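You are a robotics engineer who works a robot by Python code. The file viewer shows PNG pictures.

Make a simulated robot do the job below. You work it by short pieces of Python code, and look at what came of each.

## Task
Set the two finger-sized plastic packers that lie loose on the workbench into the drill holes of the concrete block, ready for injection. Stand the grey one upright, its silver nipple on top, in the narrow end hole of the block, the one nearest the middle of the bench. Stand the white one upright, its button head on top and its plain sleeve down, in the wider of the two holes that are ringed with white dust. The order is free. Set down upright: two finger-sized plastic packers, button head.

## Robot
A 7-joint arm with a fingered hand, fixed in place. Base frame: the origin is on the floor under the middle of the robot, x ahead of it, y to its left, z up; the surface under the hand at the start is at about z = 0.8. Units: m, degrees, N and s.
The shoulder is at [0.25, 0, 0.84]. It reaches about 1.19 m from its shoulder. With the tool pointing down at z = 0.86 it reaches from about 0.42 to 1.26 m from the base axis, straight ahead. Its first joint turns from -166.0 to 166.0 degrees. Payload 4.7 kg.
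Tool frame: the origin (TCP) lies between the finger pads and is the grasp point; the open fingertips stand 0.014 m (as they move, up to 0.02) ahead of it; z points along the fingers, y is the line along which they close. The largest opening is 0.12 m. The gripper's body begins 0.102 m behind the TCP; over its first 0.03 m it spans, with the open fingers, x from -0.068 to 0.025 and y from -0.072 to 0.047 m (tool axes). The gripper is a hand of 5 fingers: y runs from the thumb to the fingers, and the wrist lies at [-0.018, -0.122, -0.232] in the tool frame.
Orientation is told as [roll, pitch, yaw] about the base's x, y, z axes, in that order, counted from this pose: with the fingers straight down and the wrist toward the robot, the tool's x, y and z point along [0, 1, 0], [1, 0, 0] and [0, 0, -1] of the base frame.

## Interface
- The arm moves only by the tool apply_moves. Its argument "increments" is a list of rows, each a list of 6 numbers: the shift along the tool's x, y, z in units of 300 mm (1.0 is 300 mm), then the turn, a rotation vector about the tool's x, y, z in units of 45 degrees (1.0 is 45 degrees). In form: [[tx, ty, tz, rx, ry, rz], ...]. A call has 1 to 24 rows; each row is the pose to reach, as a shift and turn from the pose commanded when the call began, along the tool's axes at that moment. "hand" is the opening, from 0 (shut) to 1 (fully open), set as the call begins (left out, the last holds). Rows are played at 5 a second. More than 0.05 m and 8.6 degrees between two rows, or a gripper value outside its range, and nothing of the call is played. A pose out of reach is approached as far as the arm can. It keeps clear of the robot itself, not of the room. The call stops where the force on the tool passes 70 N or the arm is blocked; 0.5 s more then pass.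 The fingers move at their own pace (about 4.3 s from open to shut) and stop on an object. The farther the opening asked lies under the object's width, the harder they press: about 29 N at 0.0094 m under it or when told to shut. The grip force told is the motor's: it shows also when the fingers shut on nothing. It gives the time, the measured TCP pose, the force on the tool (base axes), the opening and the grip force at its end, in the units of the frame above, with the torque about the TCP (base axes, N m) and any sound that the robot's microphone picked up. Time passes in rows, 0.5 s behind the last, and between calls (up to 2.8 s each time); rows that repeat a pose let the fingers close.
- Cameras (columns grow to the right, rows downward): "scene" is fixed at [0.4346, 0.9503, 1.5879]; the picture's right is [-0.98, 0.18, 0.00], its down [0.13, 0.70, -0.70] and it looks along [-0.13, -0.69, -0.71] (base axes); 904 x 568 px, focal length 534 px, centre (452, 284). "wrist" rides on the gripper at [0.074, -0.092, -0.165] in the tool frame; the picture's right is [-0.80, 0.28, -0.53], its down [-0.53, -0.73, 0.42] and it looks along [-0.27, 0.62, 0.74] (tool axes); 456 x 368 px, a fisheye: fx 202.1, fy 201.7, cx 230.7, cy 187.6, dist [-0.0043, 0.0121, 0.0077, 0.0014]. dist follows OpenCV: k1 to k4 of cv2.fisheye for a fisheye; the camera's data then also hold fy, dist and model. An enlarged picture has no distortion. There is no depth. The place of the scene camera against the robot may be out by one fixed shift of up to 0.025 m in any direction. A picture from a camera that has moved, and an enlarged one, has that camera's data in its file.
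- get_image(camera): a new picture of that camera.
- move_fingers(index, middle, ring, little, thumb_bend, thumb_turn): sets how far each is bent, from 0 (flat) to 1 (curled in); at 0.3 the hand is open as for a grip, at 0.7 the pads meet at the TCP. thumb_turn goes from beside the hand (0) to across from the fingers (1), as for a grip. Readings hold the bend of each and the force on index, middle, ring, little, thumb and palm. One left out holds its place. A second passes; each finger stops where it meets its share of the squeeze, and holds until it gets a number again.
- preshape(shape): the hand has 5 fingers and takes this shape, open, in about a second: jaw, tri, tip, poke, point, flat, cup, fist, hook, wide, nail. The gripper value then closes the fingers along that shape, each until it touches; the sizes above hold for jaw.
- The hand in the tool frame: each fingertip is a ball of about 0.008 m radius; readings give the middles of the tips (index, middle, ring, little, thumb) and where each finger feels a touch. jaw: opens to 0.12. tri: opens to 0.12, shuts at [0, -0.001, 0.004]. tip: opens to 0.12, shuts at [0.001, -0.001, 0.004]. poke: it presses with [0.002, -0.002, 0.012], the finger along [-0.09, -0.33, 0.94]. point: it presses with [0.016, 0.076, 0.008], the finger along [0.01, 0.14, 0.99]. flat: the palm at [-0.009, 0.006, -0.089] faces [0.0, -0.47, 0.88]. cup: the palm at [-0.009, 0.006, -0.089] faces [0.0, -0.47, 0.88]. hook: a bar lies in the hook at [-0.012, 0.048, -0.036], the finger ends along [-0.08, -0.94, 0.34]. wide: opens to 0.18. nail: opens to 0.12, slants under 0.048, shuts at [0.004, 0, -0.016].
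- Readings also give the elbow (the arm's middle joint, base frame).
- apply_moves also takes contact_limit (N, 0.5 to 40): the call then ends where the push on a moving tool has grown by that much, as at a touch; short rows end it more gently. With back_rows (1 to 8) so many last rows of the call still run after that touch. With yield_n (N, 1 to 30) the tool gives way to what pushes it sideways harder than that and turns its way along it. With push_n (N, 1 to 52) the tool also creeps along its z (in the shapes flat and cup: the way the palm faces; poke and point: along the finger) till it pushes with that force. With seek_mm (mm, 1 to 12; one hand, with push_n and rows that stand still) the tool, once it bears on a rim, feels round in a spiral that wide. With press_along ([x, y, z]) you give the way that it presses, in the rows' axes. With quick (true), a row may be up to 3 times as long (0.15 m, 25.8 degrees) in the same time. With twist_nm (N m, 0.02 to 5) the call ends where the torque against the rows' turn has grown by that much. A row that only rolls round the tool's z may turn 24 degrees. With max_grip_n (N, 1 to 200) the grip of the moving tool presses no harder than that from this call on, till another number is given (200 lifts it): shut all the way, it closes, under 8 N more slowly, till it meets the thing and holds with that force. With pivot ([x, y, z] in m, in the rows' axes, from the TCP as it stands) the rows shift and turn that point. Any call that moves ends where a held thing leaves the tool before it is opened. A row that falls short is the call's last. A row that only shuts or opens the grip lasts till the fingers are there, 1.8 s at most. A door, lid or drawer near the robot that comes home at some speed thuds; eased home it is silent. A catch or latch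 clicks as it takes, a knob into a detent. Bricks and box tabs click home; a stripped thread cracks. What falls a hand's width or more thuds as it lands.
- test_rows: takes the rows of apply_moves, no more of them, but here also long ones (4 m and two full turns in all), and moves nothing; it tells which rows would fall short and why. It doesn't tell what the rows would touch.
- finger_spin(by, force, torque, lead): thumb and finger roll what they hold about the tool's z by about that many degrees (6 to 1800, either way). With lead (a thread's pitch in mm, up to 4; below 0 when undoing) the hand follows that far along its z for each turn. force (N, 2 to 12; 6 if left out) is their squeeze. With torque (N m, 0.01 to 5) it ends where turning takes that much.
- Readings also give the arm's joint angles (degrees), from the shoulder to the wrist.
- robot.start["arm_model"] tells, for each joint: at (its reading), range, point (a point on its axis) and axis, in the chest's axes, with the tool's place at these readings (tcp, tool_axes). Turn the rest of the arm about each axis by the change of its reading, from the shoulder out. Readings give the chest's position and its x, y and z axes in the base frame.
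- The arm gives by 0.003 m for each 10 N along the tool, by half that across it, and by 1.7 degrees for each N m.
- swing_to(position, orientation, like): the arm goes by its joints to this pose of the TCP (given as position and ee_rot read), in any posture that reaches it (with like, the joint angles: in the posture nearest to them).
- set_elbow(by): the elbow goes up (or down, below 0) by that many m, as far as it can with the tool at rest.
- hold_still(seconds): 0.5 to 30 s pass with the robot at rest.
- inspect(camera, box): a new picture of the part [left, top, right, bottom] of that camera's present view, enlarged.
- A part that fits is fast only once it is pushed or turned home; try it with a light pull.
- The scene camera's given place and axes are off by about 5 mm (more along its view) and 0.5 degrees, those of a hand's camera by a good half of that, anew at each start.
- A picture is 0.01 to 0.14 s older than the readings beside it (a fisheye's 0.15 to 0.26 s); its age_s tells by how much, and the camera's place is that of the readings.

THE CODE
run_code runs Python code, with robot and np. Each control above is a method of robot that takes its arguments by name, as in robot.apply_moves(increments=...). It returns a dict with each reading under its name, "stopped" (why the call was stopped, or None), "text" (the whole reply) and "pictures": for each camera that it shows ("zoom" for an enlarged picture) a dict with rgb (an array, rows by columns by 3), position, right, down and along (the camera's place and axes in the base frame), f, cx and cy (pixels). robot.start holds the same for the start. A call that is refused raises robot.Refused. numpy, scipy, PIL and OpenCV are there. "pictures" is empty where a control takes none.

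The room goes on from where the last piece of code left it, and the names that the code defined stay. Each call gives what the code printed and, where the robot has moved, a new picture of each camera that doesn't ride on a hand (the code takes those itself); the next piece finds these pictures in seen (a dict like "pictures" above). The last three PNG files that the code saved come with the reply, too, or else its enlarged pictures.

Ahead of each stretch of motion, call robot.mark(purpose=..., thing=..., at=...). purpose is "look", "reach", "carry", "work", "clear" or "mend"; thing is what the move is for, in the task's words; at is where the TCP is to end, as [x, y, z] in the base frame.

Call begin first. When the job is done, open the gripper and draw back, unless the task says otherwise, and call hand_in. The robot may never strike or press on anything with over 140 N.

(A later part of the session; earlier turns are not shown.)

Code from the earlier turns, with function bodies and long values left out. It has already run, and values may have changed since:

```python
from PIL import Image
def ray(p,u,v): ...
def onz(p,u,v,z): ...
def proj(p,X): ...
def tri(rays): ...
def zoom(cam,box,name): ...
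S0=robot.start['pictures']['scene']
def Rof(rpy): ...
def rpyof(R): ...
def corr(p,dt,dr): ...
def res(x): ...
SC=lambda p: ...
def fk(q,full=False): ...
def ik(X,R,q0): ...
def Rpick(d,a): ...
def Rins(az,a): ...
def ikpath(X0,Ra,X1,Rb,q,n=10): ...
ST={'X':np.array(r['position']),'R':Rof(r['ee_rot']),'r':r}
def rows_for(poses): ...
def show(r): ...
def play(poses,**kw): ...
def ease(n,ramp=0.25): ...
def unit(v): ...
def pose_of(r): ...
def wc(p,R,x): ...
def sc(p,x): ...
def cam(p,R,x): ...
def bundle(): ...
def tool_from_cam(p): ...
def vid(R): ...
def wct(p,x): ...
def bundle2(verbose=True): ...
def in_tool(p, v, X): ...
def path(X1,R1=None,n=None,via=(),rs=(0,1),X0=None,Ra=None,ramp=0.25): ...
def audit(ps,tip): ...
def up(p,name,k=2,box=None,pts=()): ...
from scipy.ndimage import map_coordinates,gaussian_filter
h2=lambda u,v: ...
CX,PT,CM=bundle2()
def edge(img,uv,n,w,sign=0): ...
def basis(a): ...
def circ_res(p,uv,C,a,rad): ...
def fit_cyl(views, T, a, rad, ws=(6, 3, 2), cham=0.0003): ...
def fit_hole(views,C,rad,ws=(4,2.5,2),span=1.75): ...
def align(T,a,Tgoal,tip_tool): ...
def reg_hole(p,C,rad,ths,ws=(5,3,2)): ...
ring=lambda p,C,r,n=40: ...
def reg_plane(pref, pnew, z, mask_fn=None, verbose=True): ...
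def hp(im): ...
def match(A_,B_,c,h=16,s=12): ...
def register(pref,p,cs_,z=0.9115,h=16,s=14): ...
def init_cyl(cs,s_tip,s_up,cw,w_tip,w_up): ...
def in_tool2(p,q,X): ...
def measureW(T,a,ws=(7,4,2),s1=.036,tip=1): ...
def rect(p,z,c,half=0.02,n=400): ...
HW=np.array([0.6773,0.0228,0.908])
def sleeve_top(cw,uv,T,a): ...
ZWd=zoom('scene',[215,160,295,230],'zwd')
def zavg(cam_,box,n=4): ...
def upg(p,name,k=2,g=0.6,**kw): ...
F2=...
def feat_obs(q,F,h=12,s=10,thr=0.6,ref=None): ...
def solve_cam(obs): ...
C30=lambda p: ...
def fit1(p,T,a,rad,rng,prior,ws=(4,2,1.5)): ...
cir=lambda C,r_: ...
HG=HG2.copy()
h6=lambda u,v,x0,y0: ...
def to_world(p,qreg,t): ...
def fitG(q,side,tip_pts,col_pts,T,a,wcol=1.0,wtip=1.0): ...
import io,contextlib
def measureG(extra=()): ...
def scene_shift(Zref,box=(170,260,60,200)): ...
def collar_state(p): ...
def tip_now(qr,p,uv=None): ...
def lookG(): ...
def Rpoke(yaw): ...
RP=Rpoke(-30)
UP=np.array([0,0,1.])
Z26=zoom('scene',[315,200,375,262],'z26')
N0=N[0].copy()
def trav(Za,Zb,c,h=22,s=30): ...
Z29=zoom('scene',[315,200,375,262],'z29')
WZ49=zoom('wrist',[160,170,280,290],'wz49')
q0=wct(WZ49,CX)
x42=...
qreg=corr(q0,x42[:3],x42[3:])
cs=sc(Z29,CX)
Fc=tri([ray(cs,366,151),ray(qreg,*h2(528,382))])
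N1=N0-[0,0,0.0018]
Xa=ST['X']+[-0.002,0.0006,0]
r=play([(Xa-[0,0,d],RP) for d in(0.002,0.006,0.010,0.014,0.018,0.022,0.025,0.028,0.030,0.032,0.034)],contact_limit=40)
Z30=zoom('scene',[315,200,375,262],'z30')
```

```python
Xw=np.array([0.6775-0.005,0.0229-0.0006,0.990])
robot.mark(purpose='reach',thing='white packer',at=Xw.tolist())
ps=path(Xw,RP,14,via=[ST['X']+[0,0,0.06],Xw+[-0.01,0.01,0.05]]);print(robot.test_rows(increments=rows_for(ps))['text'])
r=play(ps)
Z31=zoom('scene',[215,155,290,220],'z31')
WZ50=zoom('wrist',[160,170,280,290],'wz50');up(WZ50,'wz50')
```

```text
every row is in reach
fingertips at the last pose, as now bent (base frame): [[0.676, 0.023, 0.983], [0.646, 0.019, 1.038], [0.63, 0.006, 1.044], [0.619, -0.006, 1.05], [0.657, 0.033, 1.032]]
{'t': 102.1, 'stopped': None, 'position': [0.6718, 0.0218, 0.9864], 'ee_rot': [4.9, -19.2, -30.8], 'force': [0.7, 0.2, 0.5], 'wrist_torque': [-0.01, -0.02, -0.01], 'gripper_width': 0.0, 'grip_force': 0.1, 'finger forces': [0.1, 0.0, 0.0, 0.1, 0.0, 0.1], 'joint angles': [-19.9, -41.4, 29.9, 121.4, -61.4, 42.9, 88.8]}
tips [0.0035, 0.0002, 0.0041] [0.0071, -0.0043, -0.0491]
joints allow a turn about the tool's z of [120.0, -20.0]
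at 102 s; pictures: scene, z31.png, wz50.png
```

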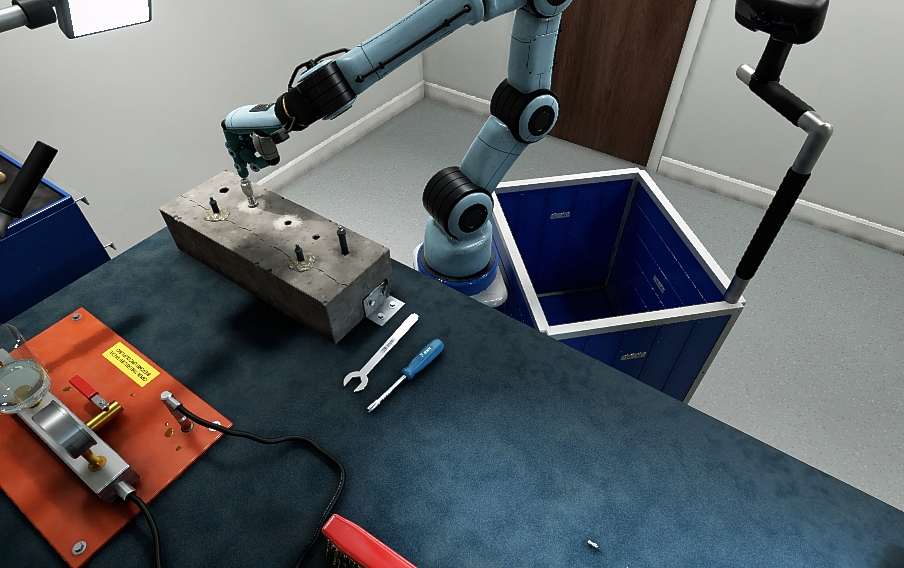

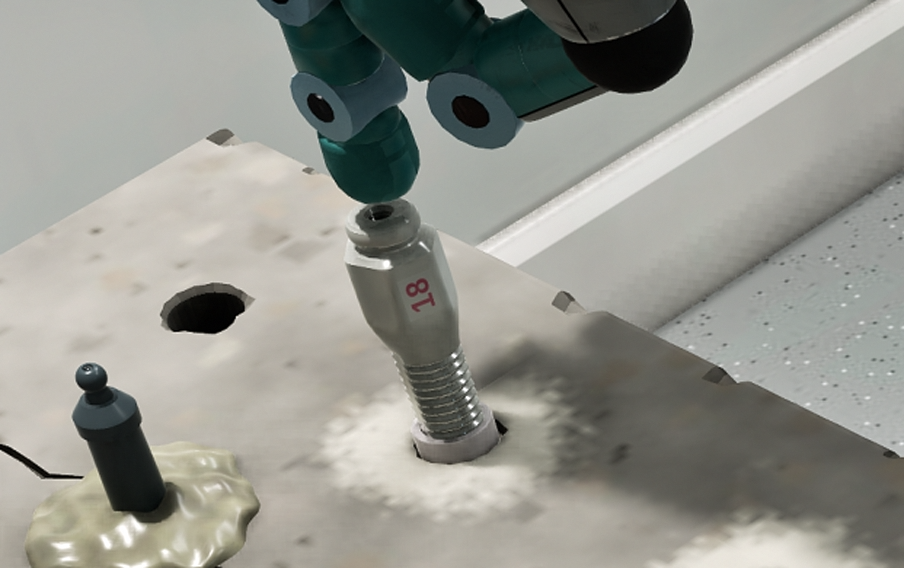

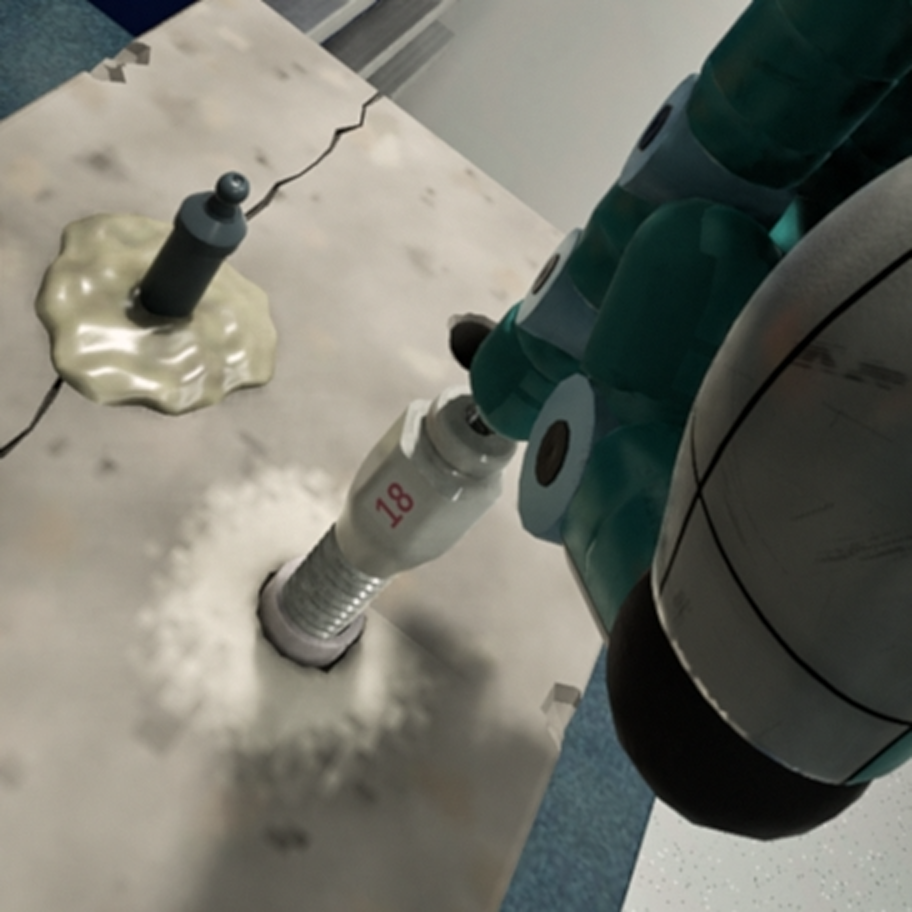

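```python
cs=sc(Z31,CX);q0=wct(WZ50,CX)
B=tri([ray(cs,381,213),ray(q0,*h2(480,422))]);Fc=tri([ray(cs,371,155),ray(q0,*h2(528,384))]);off=Fc[0]-B[0];print(B,Fc,off)
sh=-np.clip(off*[1,1,0],-0.003,0.003)*0.8
Xa=ST['X']+sh
robot.mark(purpose='work',thing='white packer',at=[float(Xa[0]),float(Xa[1]),0.978])
r=play([(Xa-[0,0,d],RP) for d in(0.002,0.005,0.009,0.013,0.017,0.020,0.023,0.026,0.028,0.030,0.032,0.034)],contact_limit=40);print(r['text'])
Z32=zoom('scene',[215,155,290,220],'z32')
print(trav(Z31,Z32,(420,295)),proj(cs,B[0]-[0,0,.016])-proj(cs,B[0]-[0,0,.015]))
```

```text
(array([0.6775, 0.0202, 0.9694]), [np.float64(0.0014103950704533821), np.float64(0.0014103950704533398)]) (array([0.6753, 0.0202, 0.9837]), [np.float64(0.001968610967969974), np.float64(0.001968610967969947)]) [-0.0021  0.      0.0144]
{'t': 105.1, 'stopped': None, 'position': [0.6742, 0.0217, 0.9731], 'ee_rot': [5.8, -20.4, -30.9], 'force': [-1.8, -0.9, 35.9], 'wrist_torque': [-0.12, -0.26, 0.0], 'gripper_width': 0.0, 'grip_force': 0.1, 'finger forces': [36.6, 0.1, 0.0, 0.0, 0.0, 0.0], 'joint angles': [-20.0, -42.5, 32.6, 121.9, -65.5, 41.5, 93.7]}
tips [0.0024, 0.002, 0.0043] [0.0071, -0.0043, -0.0491]
touch [[0.0007, 0.0047, 0.0129], None, None, None, None]
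joints allow a turn about the tool's z of [120.0, -30.0]
t: 105.1
position: [0.6742, 0.0217, 0.9731]
ee_rot: [5.8, -20.4, -30.9]
force: [-1.8, -0.9, 35.9]
wrist_torque: [-0.12, -0.26, 0.0]
gripper_width: 0.0
grip_force: 0.1
shape: poke
bend: [0.71, 0.93, 0.95, 0.96, 1.0, 1.0]
finger forces: [36.6, 0.1, 0.0, 0.0, 0.0, 0.0]
fingertips: [[0.0024, 0.002, 0.0043], [-0.0099, -0.0039, -0.0558], [-0.029, -0.0091, -0.0661], [-0.0438, -0.0096, -0.0736], [0.0071, -0.0043, -0.0491]]
touch: [[0.0007, 0.0047, 0.0129], -, -, -, -]
joint angles: [-20.0, -42.5, 32.6, 121.9, -65.5, 41.5, 93.7]
elbow: [0.0941, -0.0572, 1.2656]
joints allow a turn about the tool's z of: [120.0, -30.0]
chest position: [0.2494, -0.0001, 0.8403]
chest axes: [[1.0, -0.0001, 0.0009], [0.0001, 1.0, 0.0], [-0.0009, 0.0, 1.0]]
(array([ 4.5625, 27.6875]), np.float32(1.0000566)) [1.2319 3.6912]
at 105 s; pictures: scene, z32.png
```

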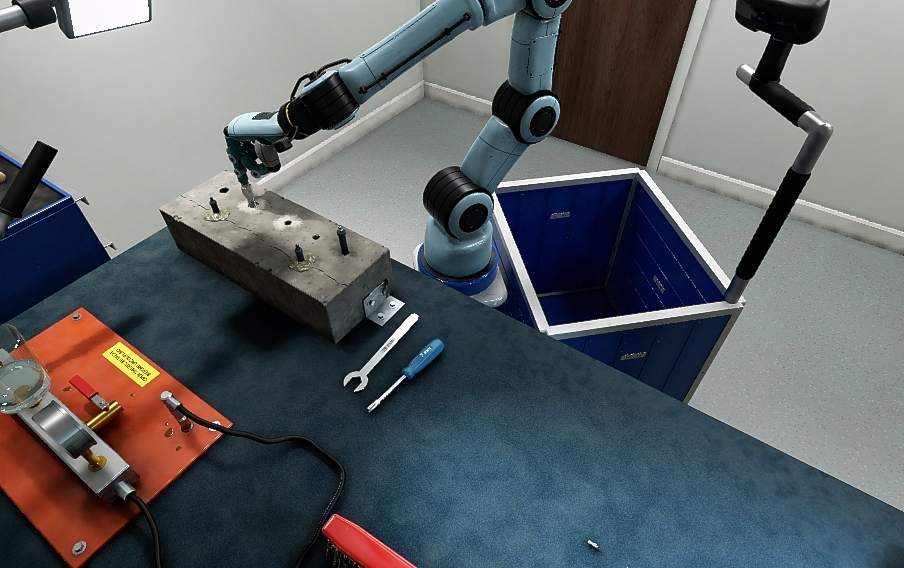

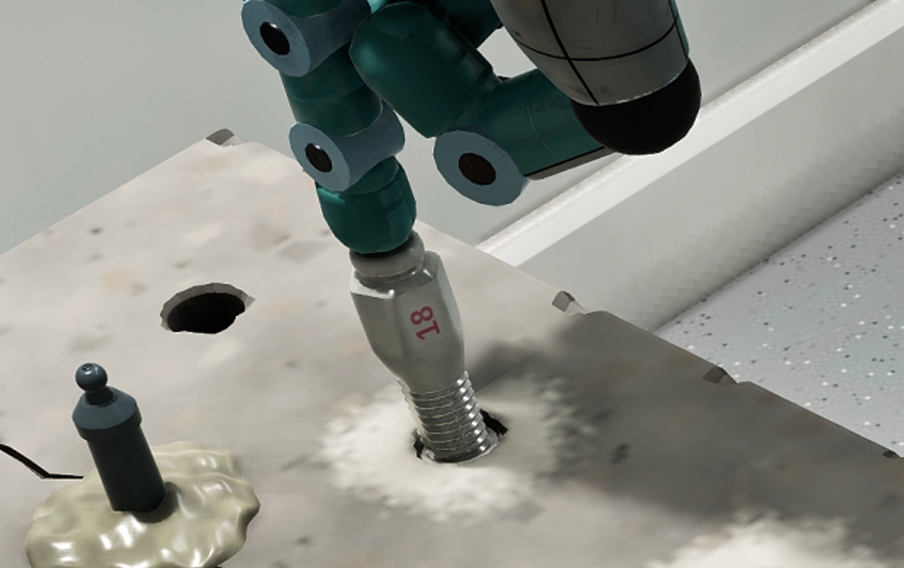

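```python
Xe=np.array([0.64,0.05,1.11])
robot.mark(purpose='clear',thing='white packer',at=Xe.tolist())
r=play(path(Xe,None,11,via=[ST['X']+[0,0,0.06],ST['X']+[0,0,0.10]]))
r=robot.preshape(shape='jaw');show(r)
ZA=zoom('scene',[215,155,290,220],'za');ZB=zoom('scene',[315,200,375,262],'zb')
print('white',trav(Z31,ZA,(420,295)),'grey',trav(Z26,ZB,(445,295)))
W5=robot.get_image(camera='wrist')['pictures']['wrist'];Image.fromarray(W5['rgb']).resize((912,736)).save('w.png')
print(proj(W5,[HW[0],HW[1],.94]),proj(W5,[HG[0],HG[1],.94]))
```

```text
{'t': 107.7, 'stopped': None, 'position': [0.6426, 0.0497, 1.1069], 'ee_rot': [4.8, -19.1, -30.7], 'force': [-0.6, 0.3, 0.2], 'wrist_torque': [-0.02, 0.0, -0.01], 'gripper_width': 0.0, 'grip_force': 0.0, 'finger forces': [0.1, 0.1, 0.0, 0.0, 0.0, 0.1], 'joint angles': [-28.8, -40.1, 20.9, 113.0, -52.6, 59.0, 77.8]}
tips [0.0039, 0.0007, 0.0039] [0.0071, -0.0043, -0.0491]
joints allow a turn about the tool's z of [120.0, -30.0]
{'t': 108.6, 'stopped': None, 'position': [0.6427, 0.0497, 1.1068], 'ee_rot': [4.8, -19.0, -30.7], 'force': [0.5, -1.0, 0.6], 'wrist_torque': [-0.02, 0.01, -0.01], 'gripper_width': 0.1146, 'grip_force': 0.0, 'finger forces': [0.0, 0.1, 0.0, 0.1, 0.1, 0.0], 'joint angles': [-28.7, -40.1, 20.9, 113.0, -52.5, 58.9, 77.6]}
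tips [0.0073, 0.0658, 0.0045] [0.0002, -0.0664, 0.0026]
white (array([16.1875, 31.3125]), np.float32(0.9894341)) grey (array([ 2.3125, 13.1875]), np.float32(0.87671316))
[183.6494 266.5349] [ 83.0703 401.9094]
at 109 s; pictures: scene, za.png, zb.png, w.png
```

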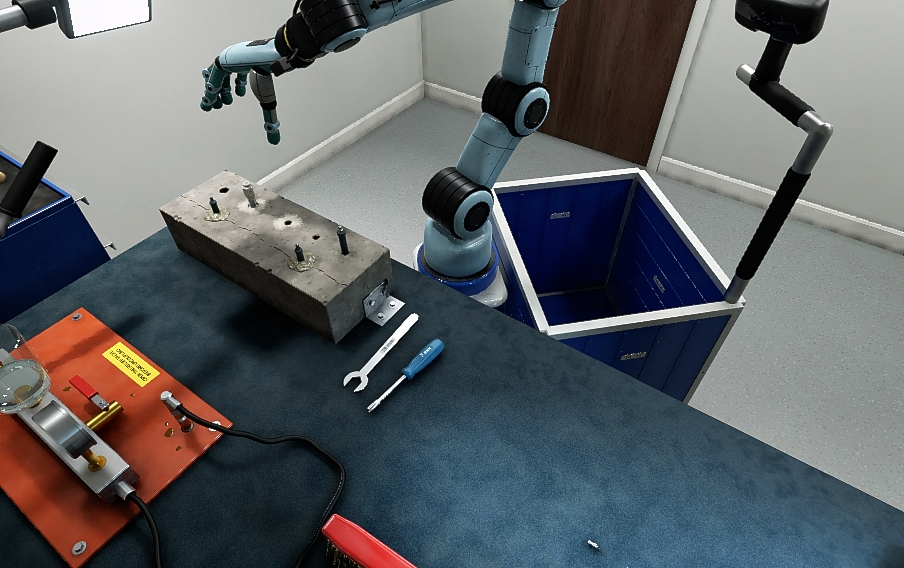

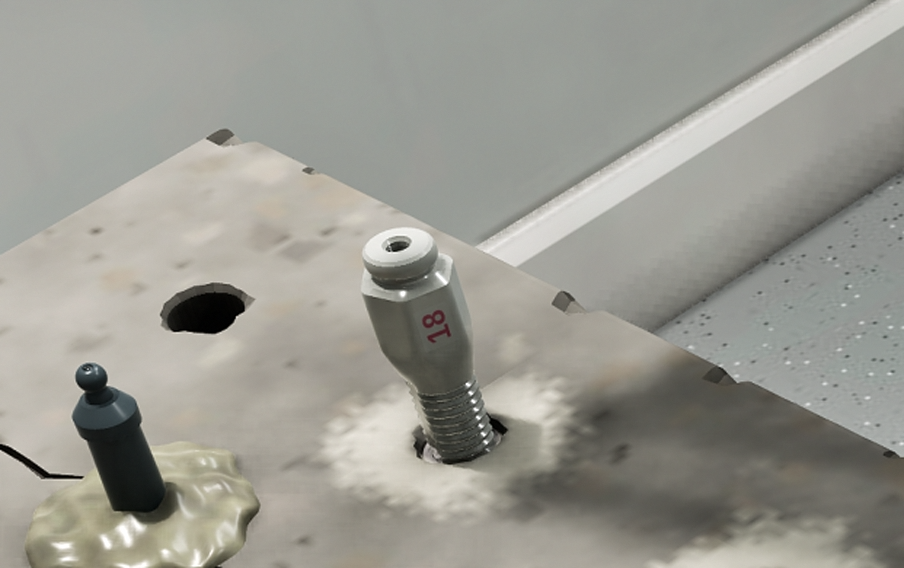

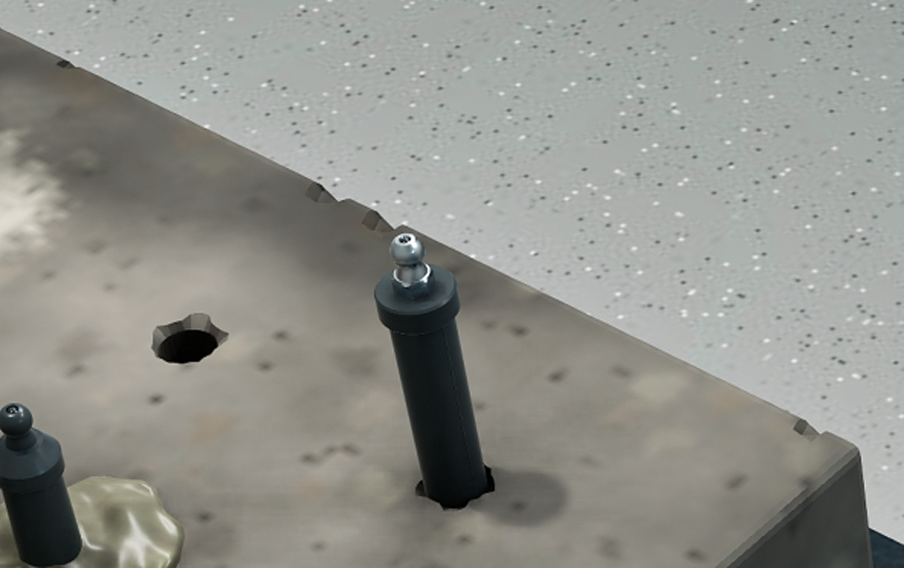

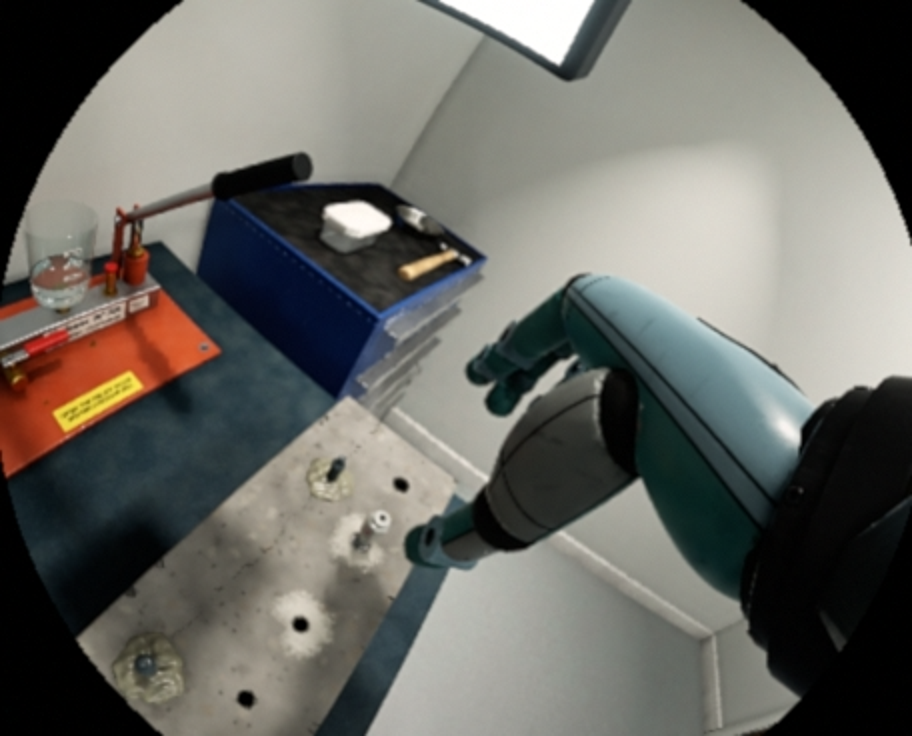

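```python
WZ51=zoom('wrist',[145,220,225,300],'wz51');up(WZ51,'wz51')
q0=wct(WZ51,CX);d=np.array(h2(0,0))
print(proj(q0,PT['gp2'])*2,proj(q0,HW+[0,0,.003])*2,proj(q0,[HW[0],HW[1],0.9638])*2)
print(tri([ray(sc(ZA,CX),398,246),(HW,UP)]),tri([ray(sc(ZB,CX),407,250),(HG,UP)]))
Sn=robot.get_image(camera='scene')['pictures']['scene']
df=np.abs(gaussian_filter(Sn['rgb'].astype(float),(1,1,0))-gaussian_filter(S0['rgb'].astype(float),(1,1,0))).max(2)
Image.fromarray(np.clip(df*3,0,255).astype(np.uint8)).save('diff.png')
```

```text
[385.08    92.9254] [454.86   511.3725] [570.5029 374.3915]
(array([0.6769, 0.0227, 0.9632]), [np.float64(0.0004422947720733886), np.float64(0.00044229477207342546)]) (array([0.4998, 0.2018, 0.9706]), [np.float64(0.00040873281210157075), np.float64(0.0004087328121017329)])
at 109 s; pictures: wz51.png, diff.png
```

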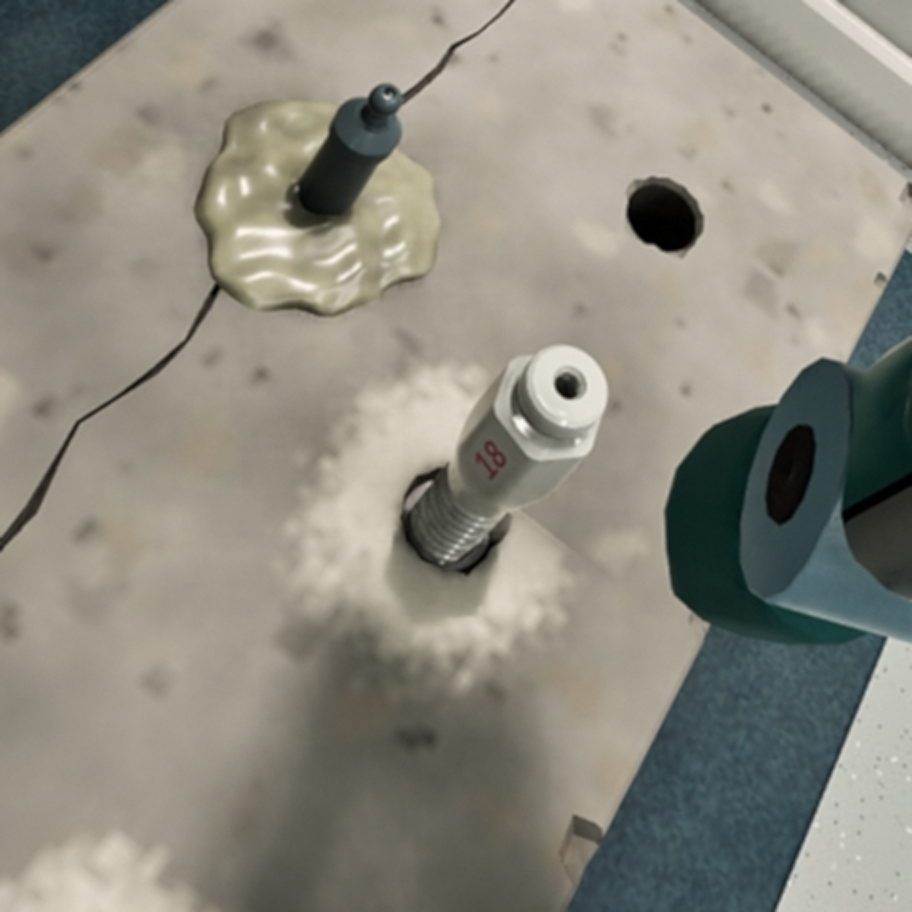

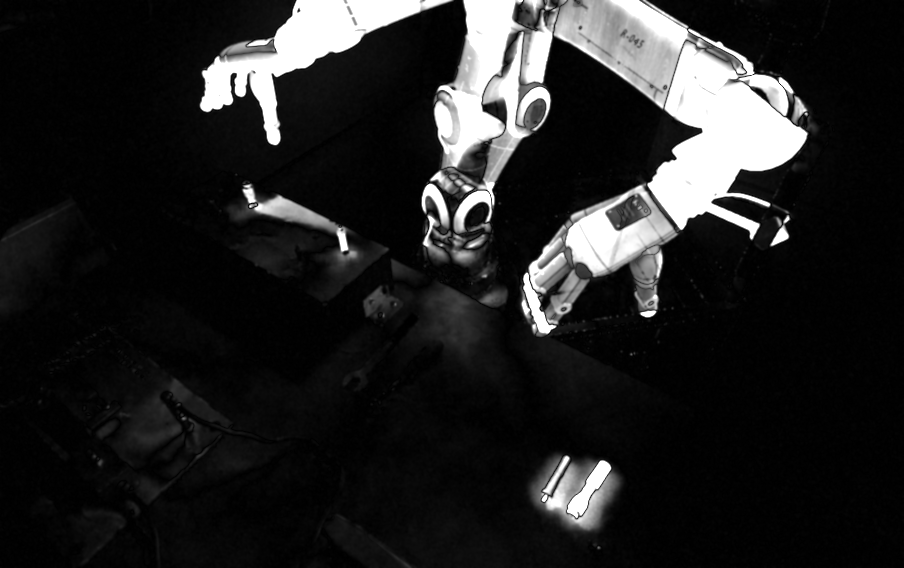

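Request:
hand_in()

```text
Handed in.
```

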